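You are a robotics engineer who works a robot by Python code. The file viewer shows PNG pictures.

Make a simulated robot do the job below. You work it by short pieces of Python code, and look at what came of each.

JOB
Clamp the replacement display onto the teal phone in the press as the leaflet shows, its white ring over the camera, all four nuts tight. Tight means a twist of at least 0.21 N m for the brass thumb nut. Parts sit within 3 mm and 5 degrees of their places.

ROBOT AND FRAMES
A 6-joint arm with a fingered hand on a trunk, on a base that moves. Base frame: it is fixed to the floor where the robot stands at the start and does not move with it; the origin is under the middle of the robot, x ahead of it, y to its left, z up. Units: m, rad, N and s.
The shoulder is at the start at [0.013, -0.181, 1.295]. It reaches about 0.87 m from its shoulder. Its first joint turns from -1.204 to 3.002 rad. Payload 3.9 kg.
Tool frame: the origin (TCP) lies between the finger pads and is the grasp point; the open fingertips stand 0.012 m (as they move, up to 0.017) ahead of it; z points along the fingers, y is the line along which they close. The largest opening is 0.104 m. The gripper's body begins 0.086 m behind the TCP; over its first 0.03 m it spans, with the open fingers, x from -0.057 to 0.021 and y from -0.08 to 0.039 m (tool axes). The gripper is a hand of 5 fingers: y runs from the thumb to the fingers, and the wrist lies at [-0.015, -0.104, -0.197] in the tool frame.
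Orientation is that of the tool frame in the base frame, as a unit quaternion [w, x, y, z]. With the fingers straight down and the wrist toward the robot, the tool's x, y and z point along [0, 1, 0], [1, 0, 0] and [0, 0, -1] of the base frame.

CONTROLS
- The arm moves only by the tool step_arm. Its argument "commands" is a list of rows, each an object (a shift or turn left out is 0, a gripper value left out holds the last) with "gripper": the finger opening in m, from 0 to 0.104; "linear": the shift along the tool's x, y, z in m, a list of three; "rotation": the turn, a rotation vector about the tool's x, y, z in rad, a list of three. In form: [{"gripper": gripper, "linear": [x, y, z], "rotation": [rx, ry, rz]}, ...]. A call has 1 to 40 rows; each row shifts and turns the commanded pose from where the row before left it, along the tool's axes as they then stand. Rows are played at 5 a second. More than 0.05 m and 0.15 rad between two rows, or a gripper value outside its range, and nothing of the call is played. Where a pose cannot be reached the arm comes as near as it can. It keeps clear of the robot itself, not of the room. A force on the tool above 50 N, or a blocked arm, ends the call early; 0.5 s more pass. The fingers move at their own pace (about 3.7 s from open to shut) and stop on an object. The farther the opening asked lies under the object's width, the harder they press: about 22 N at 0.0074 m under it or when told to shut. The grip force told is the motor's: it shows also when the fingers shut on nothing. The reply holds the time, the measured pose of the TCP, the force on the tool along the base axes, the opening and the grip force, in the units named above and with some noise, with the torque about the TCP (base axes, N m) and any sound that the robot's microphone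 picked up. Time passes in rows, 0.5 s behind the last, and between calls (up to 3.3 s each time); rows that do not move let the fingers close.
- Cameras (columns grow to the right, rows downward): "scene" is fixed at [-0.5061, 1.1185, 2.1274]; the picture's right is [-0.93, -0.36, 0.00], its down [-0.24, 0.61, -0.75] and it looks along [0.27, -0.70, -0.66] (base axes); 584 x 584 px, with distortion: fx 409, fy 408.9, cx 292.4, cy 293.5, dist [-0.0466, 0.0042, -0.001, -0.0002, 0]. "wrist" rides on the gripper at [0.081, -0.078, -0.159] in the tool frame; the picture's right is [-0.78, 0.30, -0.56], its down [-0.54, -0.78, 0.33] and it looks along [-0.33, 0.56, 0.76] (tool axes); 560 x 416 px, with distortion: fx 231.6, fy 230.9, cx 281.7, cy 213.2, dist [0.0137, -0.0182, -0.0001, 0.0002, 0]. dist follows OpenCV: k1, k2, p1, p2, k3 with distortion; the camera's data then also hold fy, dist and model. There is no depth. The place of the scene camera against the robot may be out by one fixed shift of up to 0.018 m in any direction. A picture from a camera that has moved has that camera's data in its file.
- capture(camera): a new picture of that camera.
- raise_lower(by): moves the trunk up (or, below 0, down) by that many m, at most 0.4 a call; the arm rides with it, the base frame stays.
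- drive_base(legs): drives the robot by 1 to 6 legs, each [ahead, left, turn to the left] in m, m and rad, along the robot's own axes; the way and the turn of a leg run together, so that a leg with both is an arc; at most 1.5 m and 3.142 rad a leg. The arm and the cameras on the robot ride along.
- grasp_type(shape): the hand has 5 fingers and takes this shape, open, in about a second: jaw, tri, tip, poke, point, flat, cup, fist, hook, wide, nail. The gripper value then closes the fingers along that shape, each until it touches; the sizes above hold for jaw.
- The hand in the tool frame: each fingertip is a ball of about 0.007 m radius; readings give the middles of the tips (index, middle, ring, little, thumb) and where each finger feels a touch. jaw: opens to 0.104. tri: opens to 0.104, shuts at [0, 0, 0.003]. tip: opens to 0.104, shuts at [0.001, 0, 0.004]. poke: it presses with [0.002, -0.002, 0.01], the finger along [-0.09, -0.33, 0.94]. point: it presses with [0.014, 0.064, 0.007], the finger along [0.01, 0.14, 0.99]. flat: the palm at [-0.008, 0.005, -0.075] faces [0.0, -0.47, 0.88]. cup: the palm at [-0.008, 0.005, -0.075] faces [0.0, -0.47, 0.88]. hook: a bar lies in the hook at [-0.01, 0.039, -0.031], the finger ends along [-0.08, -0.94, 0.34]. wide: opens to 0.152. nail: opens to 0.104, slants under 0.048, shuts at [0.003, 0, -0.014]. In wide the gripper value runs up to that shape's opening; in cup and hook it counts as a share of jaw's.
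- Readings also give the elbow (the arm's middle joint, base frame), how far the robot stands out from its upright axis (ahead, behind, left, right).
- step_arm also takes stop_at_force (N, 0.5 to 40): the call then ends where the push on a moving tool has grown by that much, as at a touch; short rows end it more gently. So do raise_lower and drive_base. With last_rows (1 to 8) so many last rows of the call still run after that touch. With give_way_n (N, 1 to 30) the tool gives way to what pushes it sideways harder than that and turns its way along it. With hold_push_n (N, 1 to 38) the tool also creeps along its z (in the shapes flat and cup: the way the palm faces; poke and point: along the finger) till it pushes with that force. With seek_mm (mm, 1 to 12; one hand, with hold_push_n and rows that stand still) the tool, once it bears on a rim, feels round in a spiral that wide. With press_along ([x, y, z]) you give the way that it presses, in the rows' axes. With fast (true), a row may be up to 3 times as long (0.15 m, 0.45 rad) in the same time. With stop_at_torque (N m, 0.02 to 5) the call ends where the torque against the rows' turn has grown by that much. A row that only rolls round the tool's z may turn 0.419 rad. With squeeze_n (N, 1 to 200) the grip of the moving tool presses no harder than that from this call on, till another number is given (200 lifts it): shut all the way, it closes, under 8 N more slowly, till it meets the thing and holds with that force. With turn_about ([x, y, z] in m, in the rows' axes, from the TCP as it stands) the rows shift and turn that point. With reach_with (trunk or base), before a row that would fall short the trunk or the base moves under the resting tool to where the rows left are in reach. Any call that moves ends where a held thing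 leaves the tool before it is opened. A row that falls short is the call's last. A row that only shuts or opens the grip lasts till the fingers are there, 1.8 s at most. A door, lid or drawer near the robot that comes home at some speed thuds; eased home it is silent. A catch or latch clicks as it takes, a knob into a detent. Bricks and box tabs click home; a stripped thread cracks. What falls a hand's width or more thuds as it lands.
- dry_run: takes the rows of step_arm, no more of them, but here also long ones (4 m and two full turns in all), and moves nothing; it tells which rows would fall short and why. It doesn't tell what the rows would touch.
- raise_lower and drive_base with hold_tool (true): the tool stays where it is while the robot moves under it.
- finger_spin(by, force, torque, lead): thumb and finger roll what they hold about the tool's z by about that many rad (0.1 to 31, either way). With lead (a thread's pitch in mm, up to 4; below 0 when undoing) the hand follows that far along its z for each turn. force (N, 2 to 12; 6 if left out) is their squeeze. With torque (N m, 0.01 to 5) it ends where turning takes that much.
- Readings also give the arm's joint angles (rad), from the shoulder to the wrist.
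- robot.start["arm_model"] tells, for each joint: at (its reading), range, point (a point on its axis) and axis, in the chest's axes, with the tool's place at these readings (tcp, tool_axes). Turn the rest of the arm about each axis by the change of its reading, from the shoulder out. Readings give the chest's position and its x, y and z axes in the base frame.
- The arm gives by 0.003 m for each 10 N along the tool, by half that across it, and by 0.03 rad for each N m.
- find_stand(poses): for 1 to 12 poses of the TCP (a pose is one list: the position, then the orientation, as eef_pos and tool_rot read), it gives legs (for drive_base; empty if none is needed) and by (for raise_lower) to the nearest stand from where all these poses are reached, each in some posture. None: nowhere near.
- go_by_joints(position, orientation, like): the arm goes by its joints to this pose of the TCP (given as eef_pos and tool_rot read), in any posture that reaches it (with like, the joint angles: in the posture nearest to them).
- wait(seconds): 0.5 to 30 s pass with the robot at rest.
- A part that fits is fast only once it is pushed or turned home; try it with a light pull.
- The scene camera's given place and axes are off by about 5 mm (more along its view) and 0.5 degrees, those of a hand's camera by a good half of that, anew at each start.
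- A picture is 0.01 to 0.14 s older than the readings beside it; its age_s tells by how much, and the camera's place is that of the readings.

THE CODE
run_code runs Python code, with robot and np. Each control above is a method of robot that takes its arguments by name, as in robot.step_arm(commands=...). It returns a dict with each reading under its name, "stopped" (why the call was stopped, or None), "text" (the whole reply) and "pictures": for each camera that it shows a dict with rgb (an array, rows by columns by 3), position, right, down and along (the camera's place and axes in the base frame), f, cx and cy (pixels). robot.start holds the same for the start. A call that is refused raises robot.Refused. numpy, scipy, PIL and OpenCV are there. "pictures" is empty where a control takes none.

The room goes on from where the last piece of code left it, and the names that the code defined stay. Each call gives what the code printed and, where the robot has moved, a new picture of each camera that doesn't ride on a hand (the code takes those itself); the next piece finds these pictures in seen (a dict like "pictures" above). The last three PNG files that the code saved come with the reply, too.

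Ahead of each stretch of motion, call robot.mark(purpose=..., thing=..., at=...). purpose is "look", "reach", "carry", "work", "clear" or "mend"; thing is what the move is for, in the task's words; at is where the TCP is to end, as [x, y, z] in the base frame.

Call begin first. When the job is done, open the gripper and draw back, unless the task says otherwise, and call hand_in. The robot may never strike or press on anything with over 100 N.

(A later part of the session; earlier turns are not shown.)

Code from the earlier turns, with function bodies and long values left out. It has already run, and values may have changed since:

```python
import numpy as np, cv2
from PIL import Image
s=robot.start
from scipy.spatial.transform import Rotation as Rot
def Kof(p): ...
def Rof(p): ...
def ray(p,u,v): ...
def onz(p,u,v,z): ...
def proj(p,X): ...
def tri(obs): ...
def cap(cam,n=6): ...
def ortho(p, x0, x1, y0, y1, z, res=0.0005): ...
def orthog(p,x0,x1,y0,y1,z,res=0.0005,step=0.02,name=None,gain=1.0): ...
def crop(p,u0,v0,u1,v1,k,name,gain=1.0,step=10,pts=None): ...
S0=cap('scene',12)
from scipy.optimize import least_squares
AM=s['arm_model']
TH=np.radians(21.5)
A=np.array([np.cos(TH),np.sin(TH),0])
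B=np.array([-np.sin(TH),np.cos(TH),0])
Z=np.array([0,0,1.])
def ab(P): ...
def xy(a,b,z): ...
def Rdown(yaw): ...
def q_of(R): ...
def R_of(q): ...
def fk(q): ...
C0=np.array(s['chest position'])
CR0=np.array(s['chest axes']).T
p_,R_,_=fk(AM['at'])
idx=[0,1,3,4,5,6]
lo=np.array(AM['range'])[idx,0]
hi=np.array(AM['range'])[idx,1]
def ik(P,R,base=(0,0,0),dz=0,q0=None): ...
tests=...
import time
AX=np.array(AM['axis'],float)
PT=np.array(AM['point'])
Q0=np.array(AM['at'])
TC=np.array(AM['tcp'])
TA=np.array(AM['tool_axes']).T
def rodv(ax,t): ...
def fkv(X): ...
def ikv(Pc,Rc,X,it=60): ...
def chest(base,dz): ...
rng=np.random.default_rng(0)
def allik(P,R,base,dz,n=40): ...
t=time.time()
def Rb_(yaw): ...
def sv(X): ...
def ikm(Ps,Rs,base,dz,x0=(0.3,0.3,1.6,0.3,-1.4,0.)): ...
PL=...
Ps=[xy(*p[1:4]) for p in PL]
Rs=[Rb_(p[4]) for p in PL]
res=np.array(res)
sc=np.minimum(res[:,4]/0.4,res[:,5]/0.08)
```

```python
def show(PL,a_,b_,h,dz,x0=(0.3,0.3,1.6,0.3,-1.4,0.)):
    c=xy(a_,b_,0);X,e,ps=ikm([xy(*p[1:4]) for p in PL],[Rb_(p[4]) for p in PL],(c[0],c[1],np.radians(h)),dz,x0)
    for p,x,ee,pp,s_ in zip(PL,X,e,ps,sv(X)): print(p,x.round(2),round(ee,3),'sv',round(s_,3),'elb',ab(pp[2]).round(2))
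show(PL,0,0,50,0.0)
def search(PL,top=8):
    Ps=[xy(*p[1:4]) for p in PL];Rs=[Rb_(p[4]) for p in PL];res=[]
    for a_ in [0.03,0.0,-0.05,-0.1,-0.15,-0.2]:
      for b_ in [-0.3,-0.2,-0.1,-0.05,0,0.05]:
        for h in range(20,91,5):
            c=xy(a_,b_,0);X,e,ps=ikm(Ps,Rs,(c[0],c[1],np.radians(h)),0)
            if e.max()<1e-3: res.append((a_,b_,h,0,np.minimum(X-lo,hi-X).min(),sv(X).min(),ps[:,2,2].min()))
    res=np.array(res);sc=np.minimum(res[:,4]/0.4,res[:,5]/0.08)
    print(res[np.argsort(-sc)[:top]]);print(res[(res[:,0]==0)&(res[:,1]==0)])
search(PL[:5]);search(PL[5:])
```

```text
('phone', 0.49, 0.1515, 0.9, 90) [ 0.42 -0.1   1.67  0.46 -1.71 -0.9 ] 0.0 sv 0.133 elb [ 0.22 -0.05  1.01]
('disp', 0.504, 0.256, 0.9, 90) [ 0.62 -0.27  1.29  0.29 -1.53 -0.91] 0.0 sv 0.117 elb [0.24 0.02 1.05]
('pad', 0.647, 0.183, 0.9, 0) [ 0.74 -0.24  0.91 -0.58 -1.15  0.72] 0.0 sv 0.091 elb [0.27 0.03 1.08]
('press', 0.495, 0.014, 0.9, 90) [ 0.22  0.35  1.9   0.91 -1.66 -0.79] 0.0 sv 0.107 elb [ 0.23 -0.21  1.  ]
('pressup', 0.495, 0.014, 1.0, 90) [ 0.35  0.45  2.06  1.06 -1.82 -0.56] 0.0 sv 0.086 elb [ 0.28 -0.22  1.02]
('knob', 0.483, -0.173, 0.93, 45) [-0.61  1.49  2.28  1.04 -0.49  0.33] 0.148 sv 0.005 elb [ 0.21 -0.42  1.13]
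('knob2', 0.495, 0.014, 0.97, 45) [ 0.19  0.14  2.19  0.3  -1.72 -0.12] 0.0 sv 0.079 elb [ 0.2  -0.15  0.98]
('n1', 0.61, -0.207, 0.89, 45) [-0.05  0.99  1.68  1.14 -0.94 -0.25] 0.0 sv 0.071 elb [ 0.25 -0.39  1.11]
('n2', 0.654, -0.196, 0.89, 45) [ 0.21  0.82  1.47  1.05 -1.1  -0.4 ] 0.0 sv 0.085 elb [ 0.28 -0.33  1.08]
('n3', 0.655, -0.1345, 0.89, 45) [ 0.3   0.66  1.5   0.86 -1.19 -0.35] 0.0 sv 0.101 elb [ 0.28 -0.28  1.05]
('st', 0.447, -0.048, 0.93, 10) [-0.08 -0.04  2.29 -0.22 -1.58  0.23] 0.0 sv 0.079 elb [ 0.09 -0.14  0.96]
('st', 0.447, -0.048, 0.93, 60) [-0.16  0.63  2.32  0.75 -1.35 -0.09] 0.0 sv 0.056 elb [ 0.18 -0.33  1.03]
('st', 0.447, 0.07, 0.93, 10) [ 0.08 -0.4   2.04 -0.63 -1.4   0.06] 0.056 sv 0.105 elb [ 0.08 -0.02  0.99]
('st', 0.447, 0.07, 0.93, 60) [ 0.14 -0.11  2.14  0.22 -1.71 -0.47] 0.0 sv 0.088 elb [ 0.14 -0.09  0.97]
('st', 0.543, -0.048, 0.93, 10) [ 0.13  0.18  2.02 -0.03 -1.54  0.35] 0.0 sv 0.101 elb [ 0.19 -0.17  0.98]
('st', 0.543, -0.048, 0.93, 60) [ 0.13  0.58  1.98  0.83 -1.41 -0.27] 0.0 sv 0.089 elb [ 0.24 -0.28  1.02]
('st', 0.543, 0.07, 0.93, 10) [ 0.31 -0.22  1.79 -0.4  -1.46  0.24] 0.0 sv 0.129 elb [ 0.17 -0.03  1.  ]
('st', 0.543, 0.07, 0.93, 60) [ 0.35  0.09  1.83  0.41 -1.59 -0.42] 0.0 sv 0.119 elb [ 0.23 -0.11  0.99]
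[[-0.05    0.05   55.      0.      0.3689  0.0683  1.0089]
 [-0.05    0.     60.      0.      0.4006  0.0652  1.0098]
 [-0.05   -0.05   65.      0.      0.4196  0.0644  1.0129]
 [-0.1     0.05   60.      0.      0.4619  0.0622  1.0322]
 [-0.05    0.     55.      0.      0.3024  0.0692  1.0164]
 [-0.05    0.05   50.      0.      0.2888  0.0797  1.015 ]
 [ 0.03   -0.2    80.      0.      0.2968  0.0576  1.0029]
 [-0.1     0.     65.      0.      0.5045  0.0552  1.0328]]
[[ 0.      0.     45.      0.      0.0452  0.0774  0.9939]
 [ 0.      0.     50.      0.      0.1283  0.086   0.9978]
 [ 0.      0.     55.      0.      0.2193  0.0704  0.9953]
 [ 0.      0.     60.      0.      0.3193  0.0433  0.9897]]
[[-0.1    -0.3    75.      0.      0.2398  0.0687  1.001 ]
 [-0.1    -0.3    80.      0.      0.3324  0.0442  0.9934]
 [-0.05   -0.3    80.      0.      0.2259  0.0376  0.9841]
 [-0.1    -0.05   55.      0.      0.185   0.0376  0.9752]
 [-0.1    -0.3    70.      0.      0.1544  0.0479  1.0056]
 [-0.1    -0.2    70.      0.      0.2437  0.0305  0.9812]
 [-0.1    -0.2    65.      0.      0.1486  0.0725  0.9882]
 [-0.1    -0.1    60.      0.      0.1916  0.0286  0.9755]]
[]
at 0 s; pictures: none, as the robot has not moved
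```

```python
YW=np.arange(-45,121,15)
fixed=[(.49,.1515,.90,90),(.504,.256,.9,90),(.647,.183,.9,0),(.495,.014,.9,90),(.495,.014,.98,90)]
free=[(.483,-.173,.93),(.495,.014,.99),(.61,-.207,.89),(.655,-.1345,.89),(.447,-.048,.93),(.447,.07,.93),(.543,-.048,.93),(.543,.07,.93)]
allp=fixed+[f+(y,) for f in free for y in YW]
Ps=[xy(*p[:3]) for p in allp];Rs=[Rb_(p[3]) for p in allp]
out=[]
for a_ in [0.0,-0.03,-0.06,-0.09,-0.12,-0.15]:
  for b_ in [-0.1,-0.05,0,0.04]:
    for h in range(44,72,3):
        c=xy(a_,b_,0);X,e,ps=ikm(Ps,Rs,(c[0],c[1],np.radians(h)),0.0)
        sc=np.minimum(np.minimum(X-lo,hi-X).min(1)/0.25,sv(X)/0.07)*(e<1e-3)
        F=sc[5:].reshape(len(free),-1);kn=np.minimum(F[0],F[1]);st=np.minimum(np.minimum(F[4:,:-2],F[4:,1:-1]),F[4:,2:])
        out.append((min(sc[:5].min(),kn.max(),F[2].max(),F[3].max(),st.max(1).min()),a_,b_,h,sc[:5].round(2),round(kn.max(),2),YW[kn.argmax()],st.max(1).round(2),YW[1+st.argmax(1)]))
out.sort(key=lambda o:-o[0])
for o in out[:15]: print(*o)
```

```text
0.8765504452169948 -0.06 0.04 50 [1.38 1.14 0.93 1.58 1.13] 0.88 -30 [1.17 1.39 1.51 1.86] [-15  45   0  45]
0.7929551060002631 -0.03 0 53 [1.37 0.94 1.02 1.55 1.22] 0.79 -30 [1.09 1.25 1.41 1.72] [-15  60   0  45]
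0.7500700262570847 -0.06 0.04 47 [1.36 0.93 0.75 1.37 0.83] 0.94 -30 [1.32 1.21 1.64 1.76] [-15  60   0  45]
0.7226760319589033 -0.03 0.04 50 [1.23 0.97 1.03 1.52 1.27] 0.72 -30 [1.07 1.24 1.35 1.71] [-15  60   0  45]
0.7162161660319624 -0.06 0 53 [1.53 1.12 0.72 1.63 1.15] 0.87 -30 [1.16 1.39 1.55 1.9 ] [-15  60   0  45]
0.7101176688414732 -0.03 -0.05 59 [1.6  1.09 0.98 1.52 1.26] 0.71 -30 [1.02 1.24 1.39 1.77] [ 0 60  0 60]
0.7094359030017838 -0.03 0.04 47 [1.18 0.75 0.83 1.37 0.88] 0.71 -15 [1.1  1.08 1.49 1.6 ] [-15  60   0  45]
0.6862227412983541 -0.06 0 56 [1.57 1.34 0.9  1.52 1.29] 0.69 -30 [0.99 1.36 1.39 1.8 ] [ 0 45  0 30]
0.6855968332820429 -0.03 -0.05 56 [1.48 0.88 0.81 1.62 1.06] 0.69 -15 [1.01 0.96 1.53 1.71] [15 75  0 60]
0.6589314158465285 -0.03 0 50 [1.34 0.73 0.83 1.41 0.86] 0.66 -15 [1.04 1.   1.54 1.54] [ 0 60  0 60]
0.6536325590930572 -0.03 -0.1 65 [1.84 1.28 0.74 1.51 1.23] 0.65 -15 [1.14 1.33 1.29 1.78] [ 0 75  0 45]
0.649042814529055 0.0 -0.1 65 [1.65 1.07 1.1  1.4  1.11] 0.65 -15 [0.7  1.17 1.21 1.67] [105  75   0  60]
0.6484771146364661 -0.09 0.04 56 [1.65 1.3  0.8  1.39 1.21] 0.65 105 [0.91 1.4  1.42 1.88] [-15  15 -15   0]
0.6440979453971845 -0.06 0.04 53 [1.45 1.37 1.08 1.48 1.26] 0.64 105 [1.   1.29 1.35 1.76] [-15  45 -15  30]
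0.6044644172976406 -0.03 -0.05 53 [1.22 0.68 0.6  1.41 0.78] 0.62 0 [1.09 0.82 1.55 1.52] [90 75 15 60]
at 0 s; pictures: none, as the robot has not moved
```

```python
ST=(-0.05,0.025,52)
show([('hov',.47,-.04,z,y) for z in (1.0,1.03,1.05) for y in (0,15,30)]+[('hov',.52,-.04,z,y) for z in (1.03,1.05) for y in (15,30)]+[('knob',.483,-.173,z,y) for z in (.93,.99) for y in (-30,-15,0)]+[('knob2',.495,.014,z,y) for z in (.93,.99) for y in (-30,-15,0)]+PL[:5],*ST,0)
```

```text
('hov', 0.47, -0.04, 1.0, 0) [ 0.17  0.23  2.23 -0.1  -1.83  0.51] 0.0 sv 0.07 elb [ 0.16 -0.15  0.98]
('hov', 0.47, -0.04, 1.0, 15) [ 0.1   0.44  2.28  0.22 -1.73  0.48] 0.0 sv 0.056 elb [ 0.17 -0.22  1.  ]
('hov', 0.47, -0.04, 1.0, 30) [ 0.02  0.69  2.3   0.53 -1.54  0.44] 0.0 sv 0.047 elb [ 0.19 -0.29  1.04]
('hov', 0.47, -0.04, 1.03, 0) [ 0.25  0.25  2.26 -0.08 -1.93  0.49] 0.0 sv 0.064 elb [ 0.18 -0.14  0.99]
('hov', 0.47, -0.04, 1.03, 15) [ 0.17  0.47  2.32  0.27 -1.83  0.5 ] 0.0 sv 0.049 elb [ 0.19 -0.22  1.01]
('hov', 0.47, -0.04, 1.03, 30) [ 0.07  0.76  2.34  0.61 -1.59  0.51] 0.0 sv 0.038 elb [ 0.21 -0.3   1.06]
('hov', 0.47, -0.04, 1.05, 0) [ 0.3   0.25  2.27 -0.07 -2.    0.48] 0.0 sv 0.06 elb [ 0.2  -0.13  1.  ]
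('hov', 0.47, -0.04, 1.05, 15) [ 0.22  0.49  2.34  0.3  -1.89  0.52] 0.0 sv 0.044 elb [ 0.21 -0.21  1.02]
('hov', 0.47, -0.04, 1.05, 30) [ 0.11  0.81  2.36  0.67 -1.62  0.55] 0.0 sv 0.034 elb [ 0.22 -0.31  1.07]
('hov', 0.52, -0.04, 1.03, 15) [ 0.28  0.49  2.14  0.3  -1.76  0.45] 0.0 sv 0.066 elb [ 0.22 -0.21  1.02]
('hov', 0.52, -0.04, 1.03, 30) [ 0.22  0.68  2.15  0.6  -1.61  0.36] 0.0 sv 0.059 elb [ 0.23 -0.26  1.05]
('hov', 0.52, -0.04, 1.05, 15) [ 0.32  0.51  2.16  0.33 -1.82  0.46] 0.0 sv 0.062 elb [ 0.24 -0.2   1.03]
('hov', 0.52, -0.04, 1.05, 30) [ 0.26  0.71  2.17  0.64 -1.65  0.38] 0.0 sv 0.055 elb [ 0.24 -0.26  1.06]
('knob', 0.483, -0.173, 0.93, -30) [-0.16  0.69  2.12  0.06 -1.67  1.29] 0.0 sv 0.056 elb [ 0.15 -0.31  1.04]
('knob', 0.483, -0.173, 0.93, -15) [-0.36  0.96  2.17  0.25 -1.4   1.33] 0.0 sv 0.031 elb [ 0.16 -0.38  1.11]
('knob', 0.483, -0.173, 0.93, 0) [-0.55  1.22  2.18  0.37 -1.07  1.34] 0.032 sv 0.008 elb [ 0.23 -0.4   1.27]
('knob', 0.483, -0.173, 0.99, -30) [-0.15  0.9   2.25  0.27 -1.79  1.42] 0.0 sv 0.026 elb [ 0.18 -0.35  1.09]
('knob', 0.483, -0.173, 0.99, -15) [-0.41  1.33  2.32  0.54 -1.41  1.59] 0.041 sv 0.007 elb [ 0.18 -0.35  1.09]
('knob', 0.483, -0.173, 0.99, 0) [-0.18  0.95  2.34  0.64 -1.53  0.98] 0.118 sv 0.026 elb [ 0.23 -0.4   1.25]
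('knob2', 0.495, 0.014, 0.93, -30) [ 0.29 -0.1   1.77 -0.66 -1.66  0.88] 0.0 sv 0.136 elb [ 0.14 -0.03  0.99]
('knob2', 0.495, 0.014, 0.93, -15) [ 0.24 -0.06  1.86 -0.5  -1.59  0.65] 0.0 sv 0.125 elb [ 0.13 -0.06  0.98]
('knob2', 0.495, 0.014, 0.93, 0) [ 0.2   0.02  1.94 -0.29 -1.56  0.45] 0.0 sv 0.115 elb [ 0.13 -0.09  0.98]
('knob2', 0.495, 0.014, 0.99, -30) [ 0.39 -0.11  1.84 -0.68 -1.81  0.77] 0.0 sv 0.128 elb [ 0.16 -0.02  1.  ]
('knob2', 0.495, 0.014, 0.99, -15) [ 0.34 -0.06  1.94 -0.51 -1.76  0.57] 0.0 sv 0.115 elb [ 0.16 -0.04  0.99]
('knob2', 0.495, 0.014, 0.99, 0) [ 0.31  0.03  2.03 -0.29 -1.74  0.4 ] 0.0 sv 0.102 elb [ 0.16 -0.07  0.99]
('phone', 0.49, 0.1515, 0.9, 90) [ 0.49  0.08  1.56  0.63 -1.66 -0.88] 0.0 sv 0.135 elb [ 0.22 -0.06  1.02]
('disp', 0.504, 0.256, 0.9, 90) [ 0.7  -0.12  1.19  0.44 -1.5  -0.92] 0.0 sv 0.104 elb [0.23 0.03 1.06]
('pad', 0.647, 0.183, 0.9, 0) [ 0.85 -0.11  0.75 -0.47 -1.07  0.71] 0.0 sv 0.073 elb [0.26 0.04 1.1 ]
('press', 0.495, 0.014, 0.9, 90) [ 0.28  0.5   1.74  1.05 -1.58 -0.84] 0.0 sv 0.109 elb [ 0.23 -0.21  1.02]
('pressup', 0.495, 0.014, 1.0, 90) [ 0.39  0.62  1.9   1.19 -1.71 -0.63] 0.0 sv 0.09 elb [ 0.26 -0.22  1.06]
at 0 s; pictures: none, as the robot has not moved
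```

```python
c=xy(ST[0],ST[1],0);th=np.radians(ST[2]);Rz=Rot.from_euler('z',th).as_matrix()
Ph=xy(.52,-.04,1.03);Rh=Rb_(20)
P1=Rz.T@(Ph-c);R1=Rz.T@Rh;print(P1,ab(P1))
robot.mark(purpose='reach',thing='brass thumb nut on the press',at=Ph.tolist())
r=robot.go_by_joints(position=P1.tolist(),orientation=q_of(R1),like=[0.26,0.55,0,2.14,0.4,-1.72,0.42])
print(r['text'])
```

```text
[ 0.4581 -0.3453  1.03  ] [ 0.2997 -0.4892  1.03  ]
time_s: 4.9
eef_pos: [0.4589, -0.345, 1.0295]
tool_rot: [-0.001, 0.768, 0.64, 0.0]
wrist_force: [-0.5, 1.0, -0.5]
ft_torque: [-0.02, -0.01, 0.0]
gripper_width: 0.1034
gripper_force: 0.0
shape: jaw
fingertips: [[0.0061, 0.0586, 0.003], [-0.0107, 0.059, 0.0043], [-0.0284, 0.0585, 0.0001], [-0.0425, 0.0571, -0.0191], [0.0002, -0.0594, 0.003]]
joint angles: [0.264, 0.548, 0.0, 2.155, 0.403, -1.726, 0.424]
elbow: [0.1145, -0.351, 1.0312]
trunk travel left (down, up): [-0.398, 0.059]
robot x, y, heading: [0.0017, 0.0015, 0.006]
stands out: [0.533, 0.284, 0.284, 0.429]
chest position: [-0.0261, -0.0029, 1.2956]
chest axes: [[0.9999, 0.0, -0.0111], [0.0, 1.0, 0.003], [0.0111, -0.003, 0.9999]]
at 5 s; pictures: scene
```

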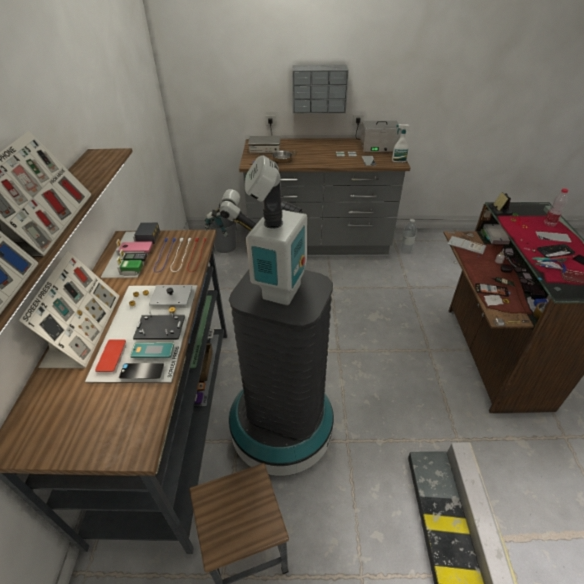

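```python
W1=cap('wrist')
t_=th-0.006
M=np.array([[np.sin(t_),np.cos(t_)-1],[1-np.cos(t_),np.sin(t_)]])/t_
leg=np.linalg.solve(M,c[:2]-np.array([.0017,.0015]));print(leg)
r=robot.drive_base(legs=[[float(leg[0]),float(leg[1]),float(t_)]]);print(r['text']);print(ab(r['eef_pos']))
W2=cap('wrist',10);S2=cap('scene',8)
Image.fromarray(W2['rgb']).resize((1400,1040),Image.LANCZOS).save('w.png')
```

```text
[-0.0519  0.0291]
time_s: 7.5
eef_pos: [0.5004, 0.1403, 1.0289]
tool_rot: [-0.002, 0.418, 0.908, -0.001]
wrist_force: [0.1, -0.5, 1.0]
ft_torque: [-0.03, 0.0, 0.01]
gripper_width: 0.1034
gripper_force: 0.1
shape: jaw
fingertips: [[0.0061, 0.0586, 0.003], [-0.0107, 0.059, 0.0043], [-0.0284, 0.0585, 0.0001], [-0.0425, 0.0571, -0.0191], [0.0002, -0.0594, 0.003]]
joint angles: [0.264, 0.548, 0.0, 2.155, 0.403, -1.728, 0.424]
elbow: [0.2868, -0.134, 1.0289]
trunk travel left (down, up): [-0.398, 0.06]
robot x, y, heading: [-0.0579, 0.0055, 0.888]
stands out: [0.533, 0.325, 0.284, 0.429]
chest position: [-0.0716, -0.0192, 1.2947]
chest axes: [[0.632, 0.7749, -0.0112], [-0.7749, 0.6321, 0.0029], [0.0093, 0.0069, 0.9999]]
[ 0.517  -0.0529  1.0289]
at 8 s; pictures: scene, w.png
```

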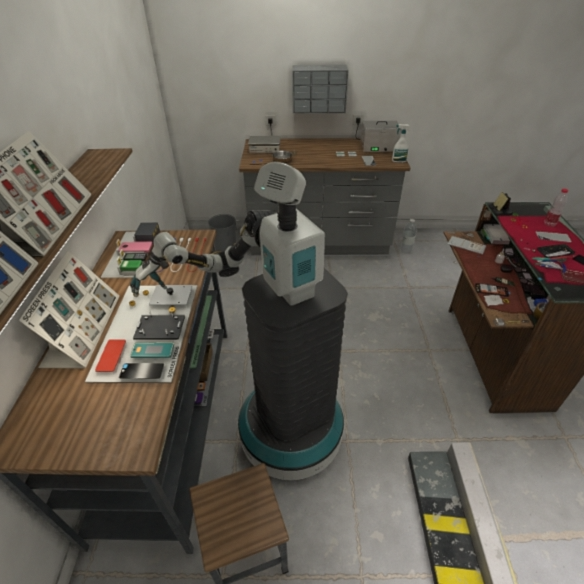

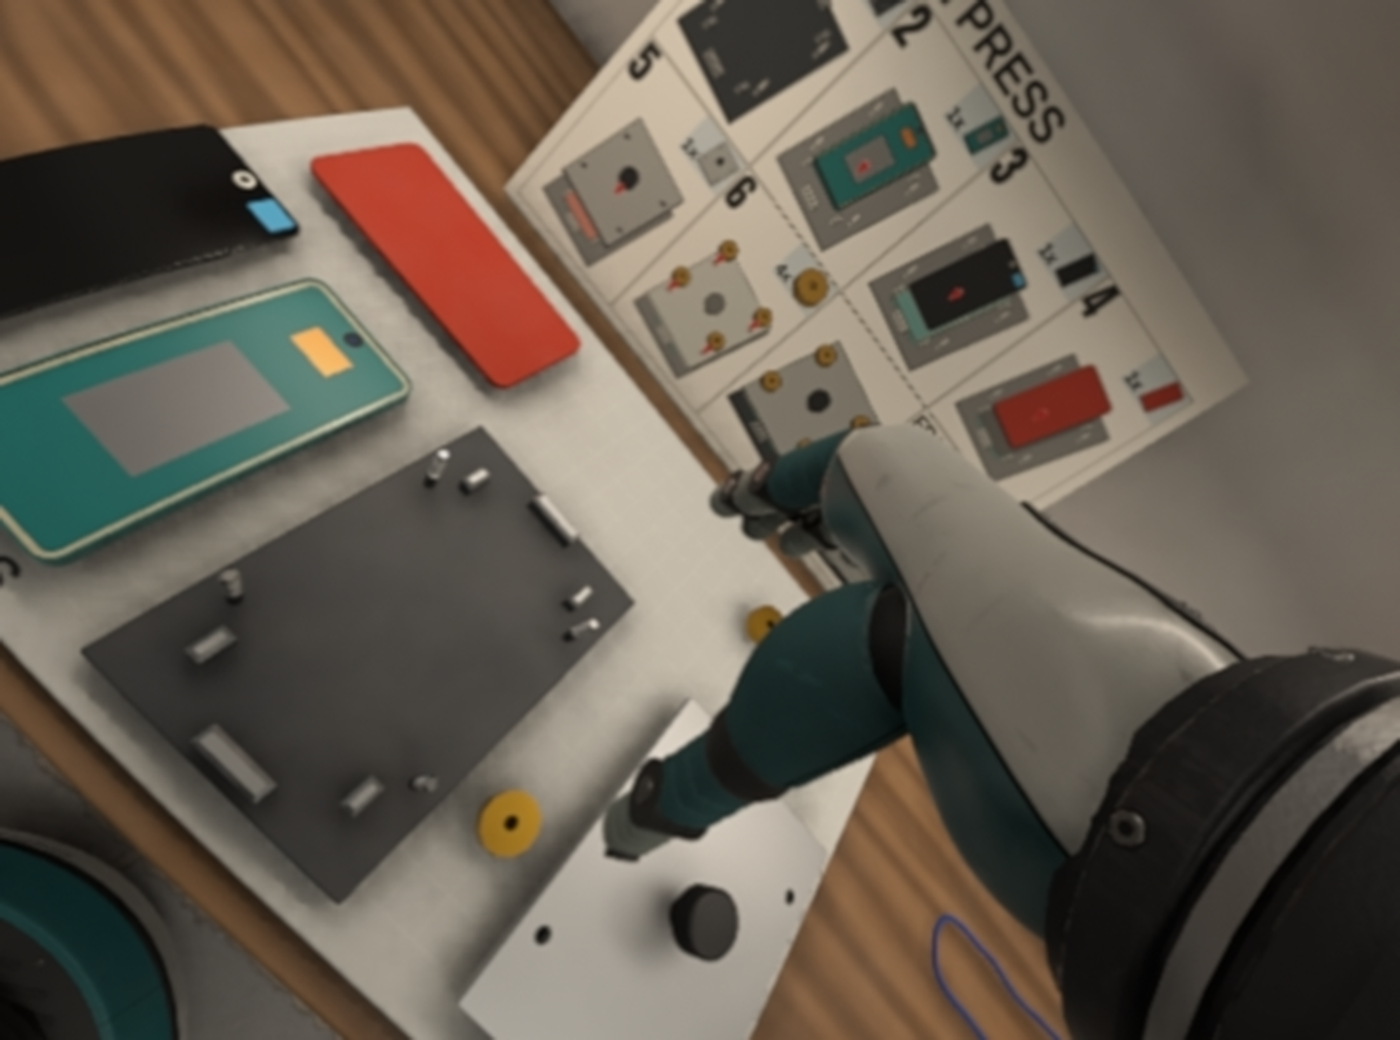

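```python
def planeview(p,O,U,V,w,h,res):
    us=np.arange(0,w,res);vs=np.arange(0,h,res);UU,VV=np.meshgrid(us,vs);P=(O+UU[...,None]*U+VV[...,None]*V).reshape(-1,3)
    c=(P-np.array(p['position']))@Rof(p);x=c[:,0]/c[:,2];y=c[:,1]/c[:,2];r2=x*x+y*y;k1,k2,p1,p2,k3=p['dist']
    f=1+k1*r2+k2*r2*r2;xd=x*f+2*p1*x*y+p2*(r2+2*x*x);yd=y*f+p1*(r2+2*y*y)+2*p2*x*y
    u=(xd*p['f']+p['cx']);v=(yd*p['fy']+p['cy']);u[(c[:,2]<0.01)|(r2>3.2)]=-50
    return cv2.remap(p['rgb'],u.reshape(UU.shape).astype(np.float32),v.reshape(UU.shape).astype(np.float32),cv2.INTER_CUBIC)
def top(p,a0,a1,b0,b1,z,res=0.0004,step=0.02,name=None,gain=1.0,gamma=1.0,pts=None):
    im=planeview(p,xy(a1,b1,z),-B,-A,b1-b0,a1-a0,res);im=(np.clip(im*gain/255.,0,1)**gamma*255).astype(np.uint8);ov=im.copy()
    As=np.arange(np.ceil(a0/step)*step,a1,step);Bs=np.arange(np.ceil(b0/step)*step,b1,step)
    for x in As: r=int(round((a1-x)/res));cv2.line(ov,(0,r),(im.shape[1],r),(0,255,255),1)
    for y in Bs: c=int(round((b1-y)/res));cv2.line(ov,(c,0),(c,im.shape[0]),(0,255,255),1)
    im=cv2.addWeighted(im,0.82,ov,0.18,0)
    for x in As: cv2.putText(im,'%.3f'%x,(0,int(round((a1-x)/res))-2),0,0.38,(255,255,0),1)
    for y in Bs: cv2.putText(im,'%.3f'%y,(int(round((b1-y)/res))+1,12),0,0.35,(255,255,0),1)
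    if pts is not None:
        for q in pts: cv2.circle(im,(int(round((b1-q[1])/res)),int(round((a1-q[0])/res))),1,(255,0,255),-1)
    if name: Image.fromarray(im).save(name)
    return im
L1=tri([(S0,85.5,366.5),(W2,201.3,75)]);L2=tri([(S0,68,252),(W2,500,152)]);print(ab(L1[0]),L1[1],ab(L2[0]),L2[1])
up=xy(.9-.736,0,1.125-.88);up/=np.linalg.norm(up)
im=planeview(W2,xy(.736,.24,.88)+up*0.31,-B,-up,0.45,0.32,0.00033);Image.fromarray(np.clip(im*1.4,0,255).astype(np.uint8)).save('a.png')
top(W2,.36,.72,-.26,.32,.89,res=0.0004,name='b.png',gamma=0.8)
```

```text
[0.7378 0.2226 0.8783] [0.0001, 0.0001] [ 0.8829 -0.1924  1.1329] [0.0028, 0.0028]
at 8 s; pictures: a.png, b.png
```

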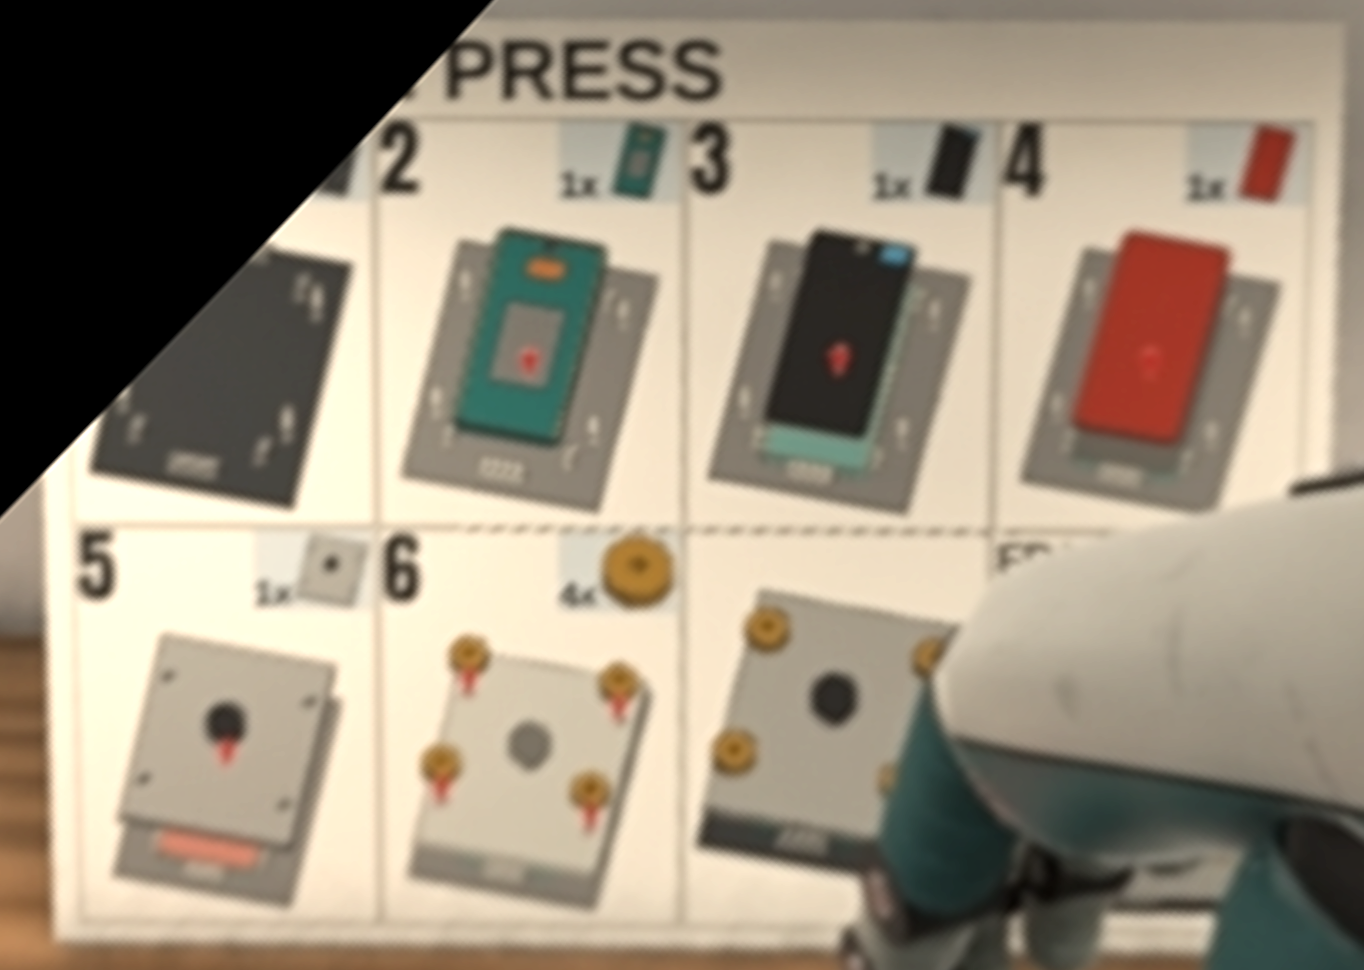

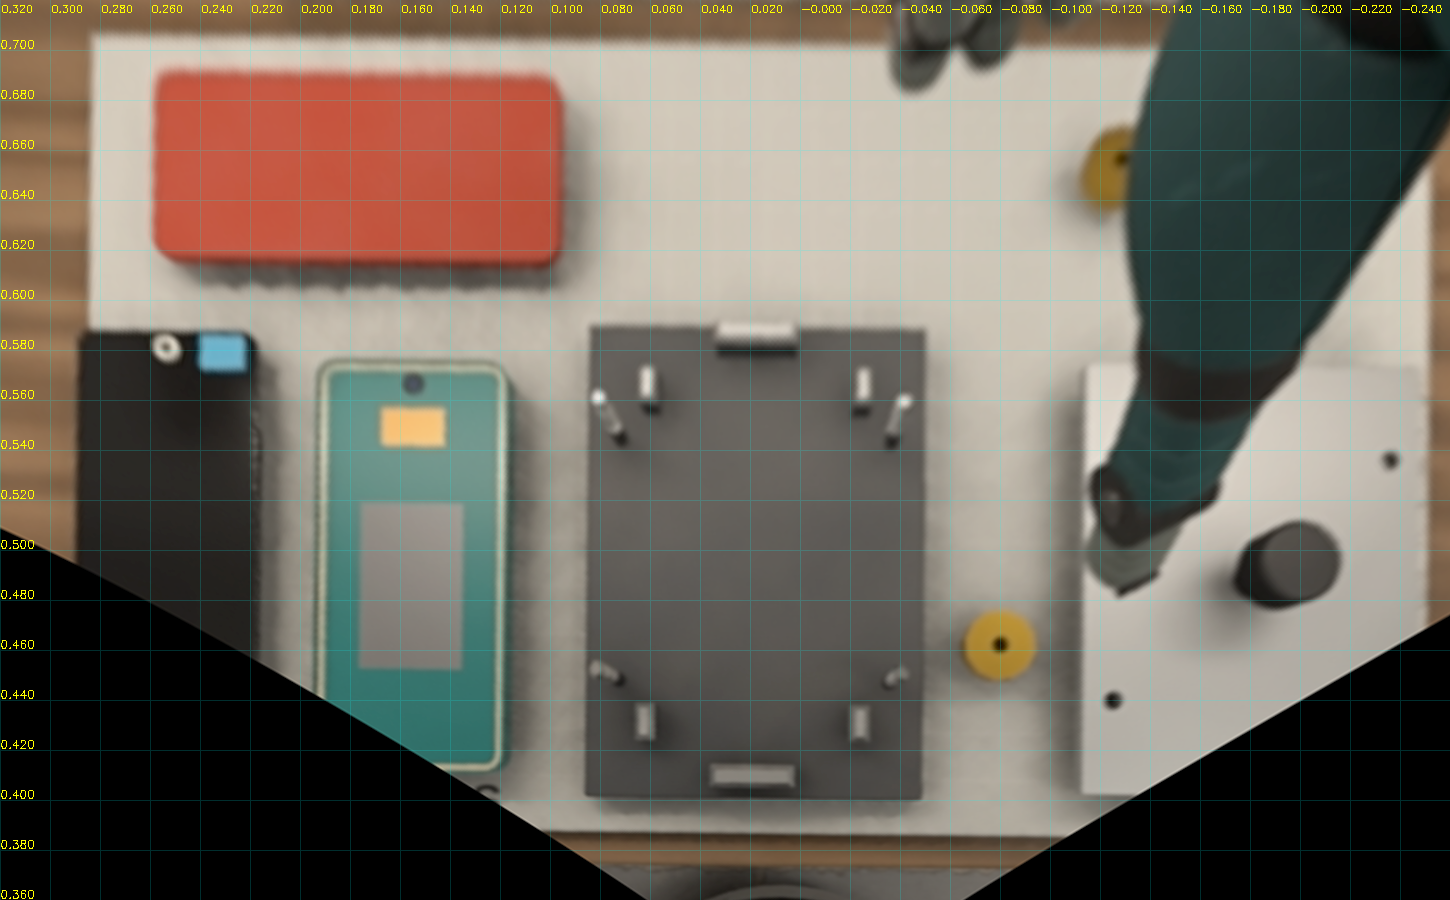

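```python
from scipy.spatial.transform import Slerp
ps_=[robot.capture(camera='wrist') for i in range(4)]
print(ps_[0]['text'],ps_[0]['taken']);print([p['pictures']['wrist']['position'] for p in ps_],[p['pictures']['wrist']['along'] for p in ps_])
last=r;W2['r']=r
def rows_for(P0,R0,way,v=0.03,w=0.12):
    rows=[];P=np.array(P0,float);R=R0
    for wp in way:
        P1,R1=np.array(wp[0],float),wp[1];g=wp[2] if len(wp)>2 else None;vv=wp[3] if len(wp)>3 else v
        rv=Rot.from_matrix(R.T@R1).as_rotvec();n=max(1,int(np.ceil(np.linalg.norm(P1-P)/vv-1e-6)),int(np.ceil(np.linalg.norm(rv)/w-1e-6)))
        d=(P1-P)/n
        for i in range(n):
            row={'linear':(R.T@d).tolist(),'rotation':(rv/n).tolist()}
            if g is not None: row['gripper']=float(g)
            rows.append(row);R=R@Rot.from_rotvec(rv/n).as_matrix()
        P=P1
    return rows
def yawtilt(R):
    y=R[:,1];return np.array([np.degrees(np.arctan2(y@B,y@A)),np.degrees(R[:,2]@A),np.degrees(R[:,2]@B)])
def brief(r,tips=False):
    print('t',r['time_s'],'ab',ab(r['eef_pos']),'yaw/tilt',yawtilt(R_of(r['tool_rot'])).round(2),'F(ab)',ab(r['wrist_force']).round(1),'T',ab(r['ft_torque']).round(2),'g',r['gripper_width'],r['gripper_force'],'stop:',r['stopped'])
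    print('  q',r['joint angles'],r['trunk travel left (down, up)'])
    if tips: print('  tips',r['fingertips'])
    for k in r:
        if k not in s: print('  ',k,':',r[k])
def move(way,v=0.03,w=0.12,dry=False,tips=False,frm=None,**kw):
    global last
    P0,R0=(last['eef_pos'],R_of(last['tool_rot'])) if frm is None else frm
    rows=rows_for(P0,R0,way,v,w)
    if dry: print(len(rows),robot.dry_run(commands=rows)['text']);return
    last=robot.step_arm(commands=rows,**kw);brief(last,tips);return last
VIEWS={'W2':W2}
def shot(name,n=8,save=True):
    p=cap('wrist',n);p['r']=last;VIEWS[name]=p
    if save: Image.fromarray((255*(p['rgb']/255.)**0.8).astype(np.uint8)).resize((1400,1040),Image.LANCZOS).save(name+'.png')
    return p
move([(xy(.49,.07,1.005),Rb_(55),0.092),(xy(.475,.15,.97),Rb_(90),0.092)],dry=True)
```

```text
taken 
[array([0.3869, 0.1529, 1.1904]), array([0.3869, 0.1529, 1.1904]), array([0.3869, 0.1529, 1.1904]), array([0.3869, 0.1529, 1.1904])] [array([ 0.6363,  0.1065, -0.764 ]), array([ 0.6363,  0.1065, -0.764 ]), array([ 0.6363,  0.1065, -0.764 ]), array([ 0.6363,  0.1065, -0.764 ])]
12 every row is in reach
fingertips at the last pose, as now bent (base frame): [[0.359, 0.366, 0.968], [0.375, 0.373, 0.967], [0.391, 0.379, 0.971], [0.405, 0.383, 0.99], [0.408, 0.259, 0.969]]
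at 8 s; pictures: scene
```

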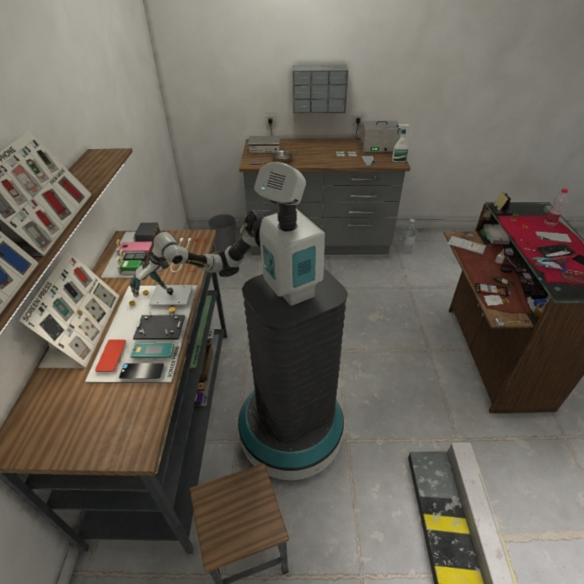

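```python
robot.mark(purpose='reach',thing='teal phone',at=xy(.478,.153,.895).tolist())
last=robot.grasp_type(shape='tri');brief(last,True)
W2b=shot('W2b',save=False)
move([(xy(.497,.05,1.0),Rb_(55),0.094)]);W3=shot('W3')
move([(xy(.478,.152,.965),Rb_(90),0.094)],tips=True);W4=shot('W4')
for p in (W2,W2b,W3,W4):
    R=R_of(p['r']['tool_rot']);print(R.T@(p['position']-p['r']['eef_pos']),(R.T@Rof(p)).T.ravel())
```

```text
t 8.4 ab [ 0.5152 -0.0531  1.0305] yaw/tilt [18.96 -0.16  0.17] F(ab) [-0.  -0.6  0.4] T [-0.01  0.   -0.03] g 0.102 0.1 stop: None
  q [0.264, 0.548, 0.0, 2.157, 0.403, -1.728, 0.424] [-0.398, 0.06]
  tips [[0.0084, 0.0581, 0.003], [-0.0088, 0.0596, 0.0043], [-0.0253, -0.0071, -0.0534], [-0.0367, -0.0092, -0.0568], [0.0002, -0.0594, 0.003]]
t 10.1 ab [0.4961 0.0526 0.9996] yaw/tilt [55.06 -0.16 -0.3 ] F(ab) [ 0.6 -0.1  0.7] T [-0.03 -0.01  0.  ] g 0.0943 0.0 stop: None
  q [0.389, 0.267, 0.0, 2.012, 0.531, -1.747, -0.204] [-0.398, 0.06]
   joints allow a turn about the tool's z of : [1.222, -0.873]
t 11.8 ab [0.4801 0.1495 0.9656] yaw/tilt [89.82  0.06  0.34] F(ab) [-0.4  0.5  0.3] T [ 0.04  0.02 -0.03] g 0.0943 0.2 stop: None
  q [0.55, 0.049, 0.0, 1.698, 0.625, -1.827, -0.785] [-0.398, 0.06]
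  tips [[0.0095, 0.0537, 0.0031], [-0.0092, 0.055, 0.0035], [-0.0256, -0.0065, -0.0553], [-0.0375, -0.0075, -0.0605], [-0.0004, -0.0548, 0.0031]]
   joints allow a turn about the tool's z of : [0.698, -0.349]
[ 0.0838 -0.0786 -0.161 ] [-0.7768  0.2944 -0.5567 -0.5332 -0.7778  0.3327 -0.335   0.5553  0.7611]
[ 0.0816 -0.0777 -0.1589] [-0.7762  0.2948 -0.5574 -0.5337 -0.7777  0.332  -0.3356  0.5551  0.7611]
[ 0.0804 -0.077  -0.1594] [-0.7771  0.2963 -0.5551 -0.5339 -0.7774  0.3325 -0.3331  0.5549  0.7624]
[ 0.0803 -0.0778 -0.1598] [-0.7752  0.2957 -0.5581 -0.5353 -0.7765  0.3321 -0.3352  0.5562  0.7604]
at 12 s; pictures: scene, W3.png, W4.png
```

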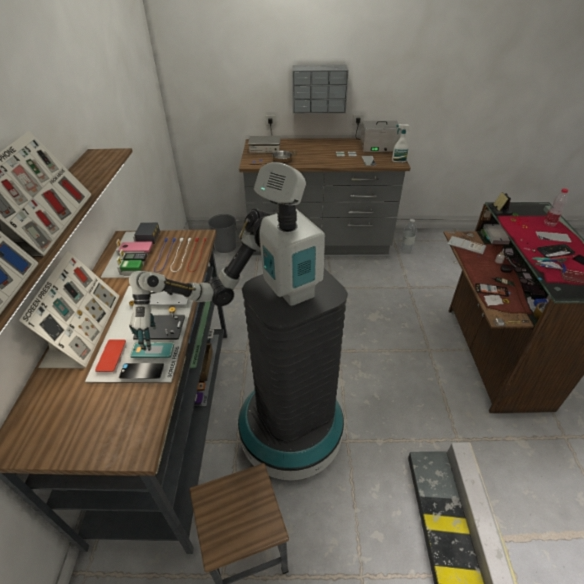

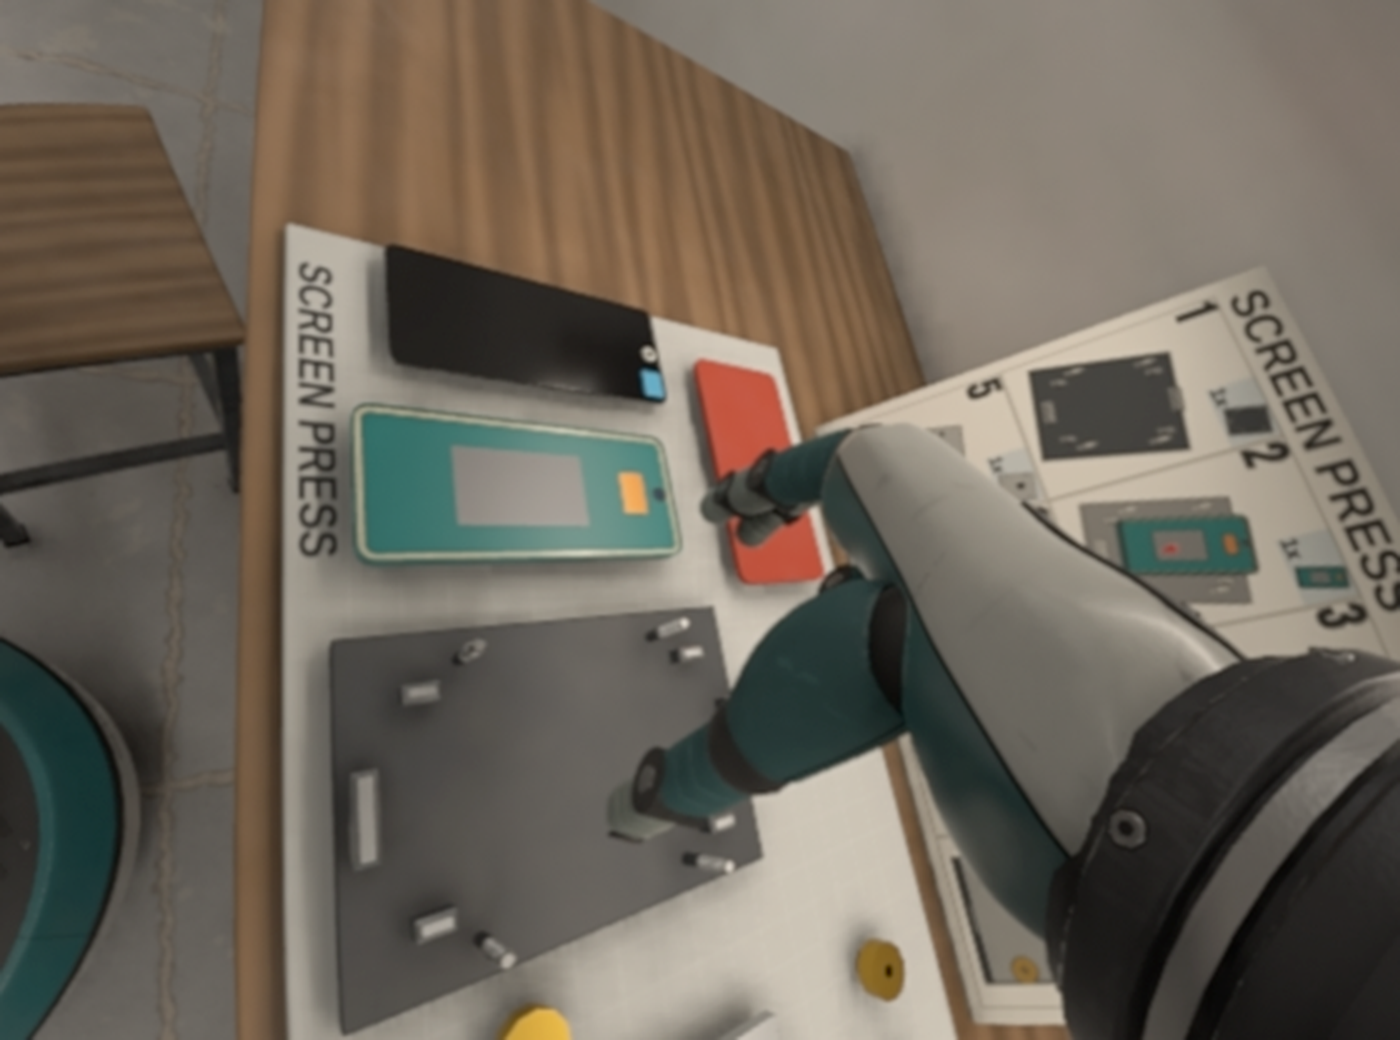

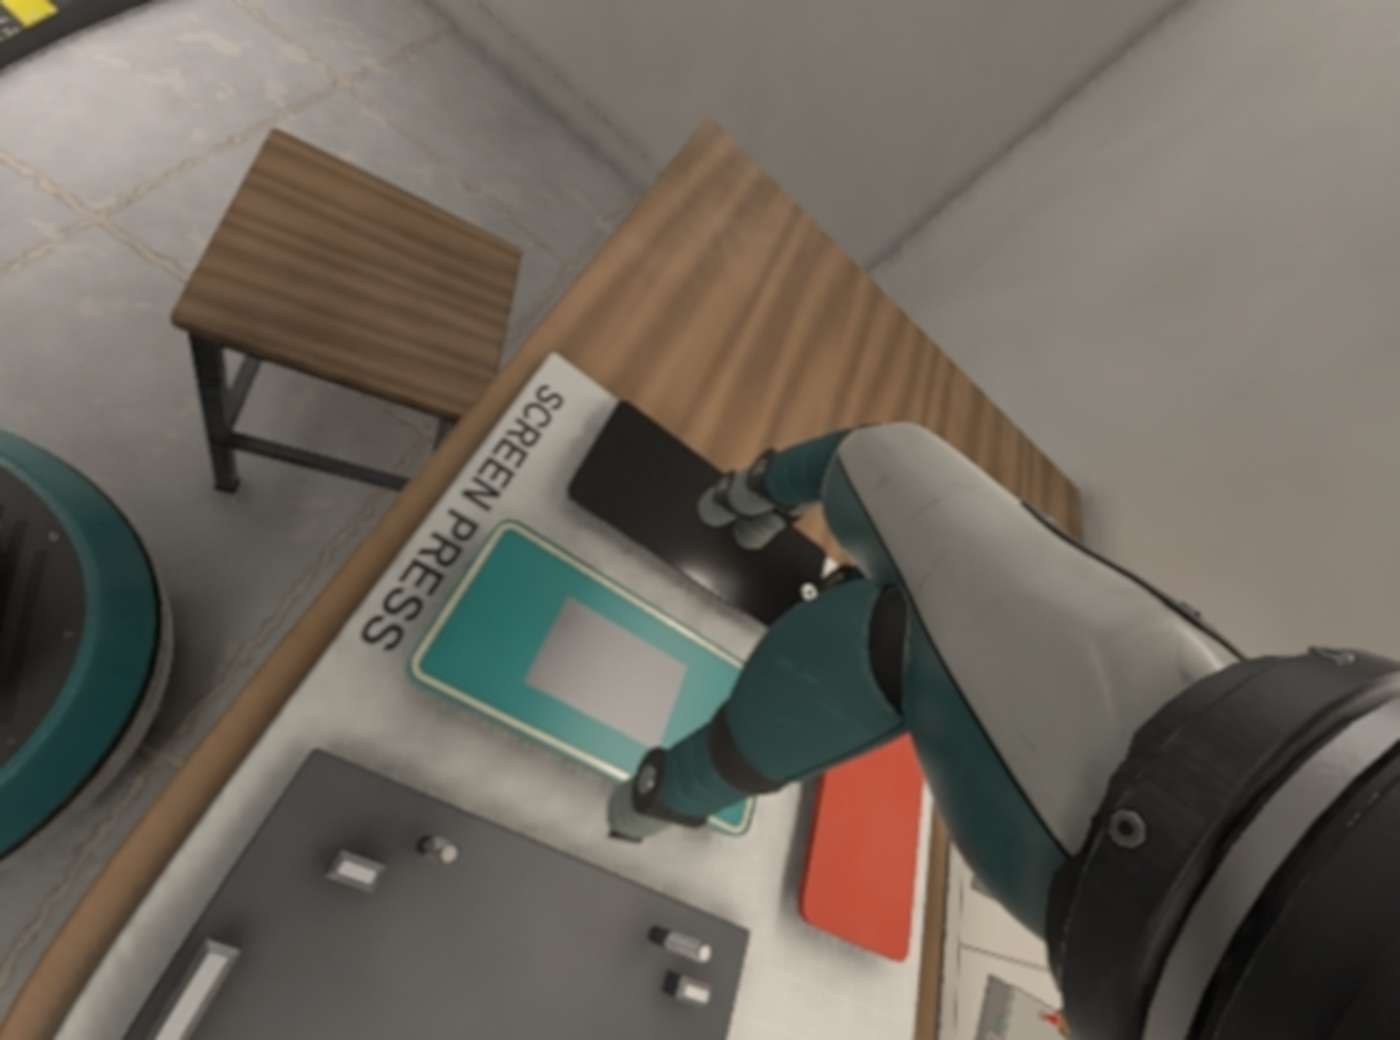

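```python
def px(x,y): return ((x+.5)/2.5-.5,(y+.5)/2.5-.5)
F={'baseNL':dict(W2=(81,651),W3=(330,641),W4=(315,748)),'baseFL':dict(W2=(482,425),W3=(712,605),W4=(749,931)),'baseFR':dict(W2=(636,602),W3=(763,856)),'baseNR':dict(W2=(338,904),W3=(343,1033)),
'matFL':dict(W2=(411,107),W3=(778,347)),'matNL':dict(W3=(287,223),W4=(554,352)),
'batNL':dict(W2=(62,399),W3=(452,445),W4=(567,597)),'batFL':dict(W2=(231,342),W3=(582,456),W4=(687,666)),'batFR':dict(W2=(291,407),W3=(589,525)),'batNR':dict(W2=(135,476),W3=(458,525),W4=(525,680)),
'ring':dict(W2=(244,179),W3=(649,354),W4=(809,592)),'cam':dict(W2=(353,340),W3=(659,494)),
'sNL':dict(W2=(232,577),W3=(479,647),W4=(448,853)),'sFL':dict(W2=(442,455),W3=(684,624),W4=(704,952)),'sFR':dict(W2=(593,626),W3=(727,866)),'sNR':dict(W2=(430,784),W3=(507,960)),'n3':dict(W2=(770,624),W3=(889,971))}
for k,o in F.items():
    X,e=tri([(VIEWS[v],*px(*uv)) for v,uv in o.items()]);print(k,ab(X),e)
top(W3,.39,.61,.09,.31,.895,res=0.0002,name='a.png',gamma=0.7,step=0.01)
top(W4,.39,.61,-.02,.22,.895,res=0.0002,name='b.png',gamma=0.7,step=0.01)
```

```text
baseNL [0.4017 0.0855 0.8891] [0.0004, 0.0006, 0.0002]
baseFL [0.5909 0.084  0.8876] [0.001, 0.001, 0.0008]
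baseFR [ 0.5932 -0.0521  0.8823] [0.0004, 0.0004]
baseNR [ 0.4003 -0.0484  0.889 ] [0.0, 0.0]
matFL [0.727  0.3016 0.8696] [0.0, 0.0]
matNL [0.3891 0.3058 0.8676] [0.0001, 0.0001]
batNL [0.4517 0.1711 0.8973] [0.0008, 0.0001, 0.0006]
batFL [0.5177 0.1718 0.8947] [0.0002, 0.0007, 0.0005]
batFR [0.5174 0.1331 0.8933] [0.0008, 0.0008]
batNR [0.4526 0.1337 0.8918] [0.0009, 0.0009, 0.0001]
ring [0.5818 0.2546 0.8876] [0.0009, 0.0009, 0.0001]
cam [0.5643 0.1521 0.8936] [0.0006, 0.0006]
sNL [0.4486 0.0715 0.922 ] [0.0006, 0.0006, 0.0001]
sFL [0.5426 0.0704 0.926 ] [0.0005, 0.0008, 0.0002]
sFR [ 0.5441 -0.038   0.9202] [0.0, 0.0]
sNR [ 0.4463 -0.0356  0.926 ] [0.0001, 0.0001]
n3 [ 0.6522 -0.1271  0.8947] [0.0006, 0.0006]
at 12 s; pictures: a.png, b.png
```

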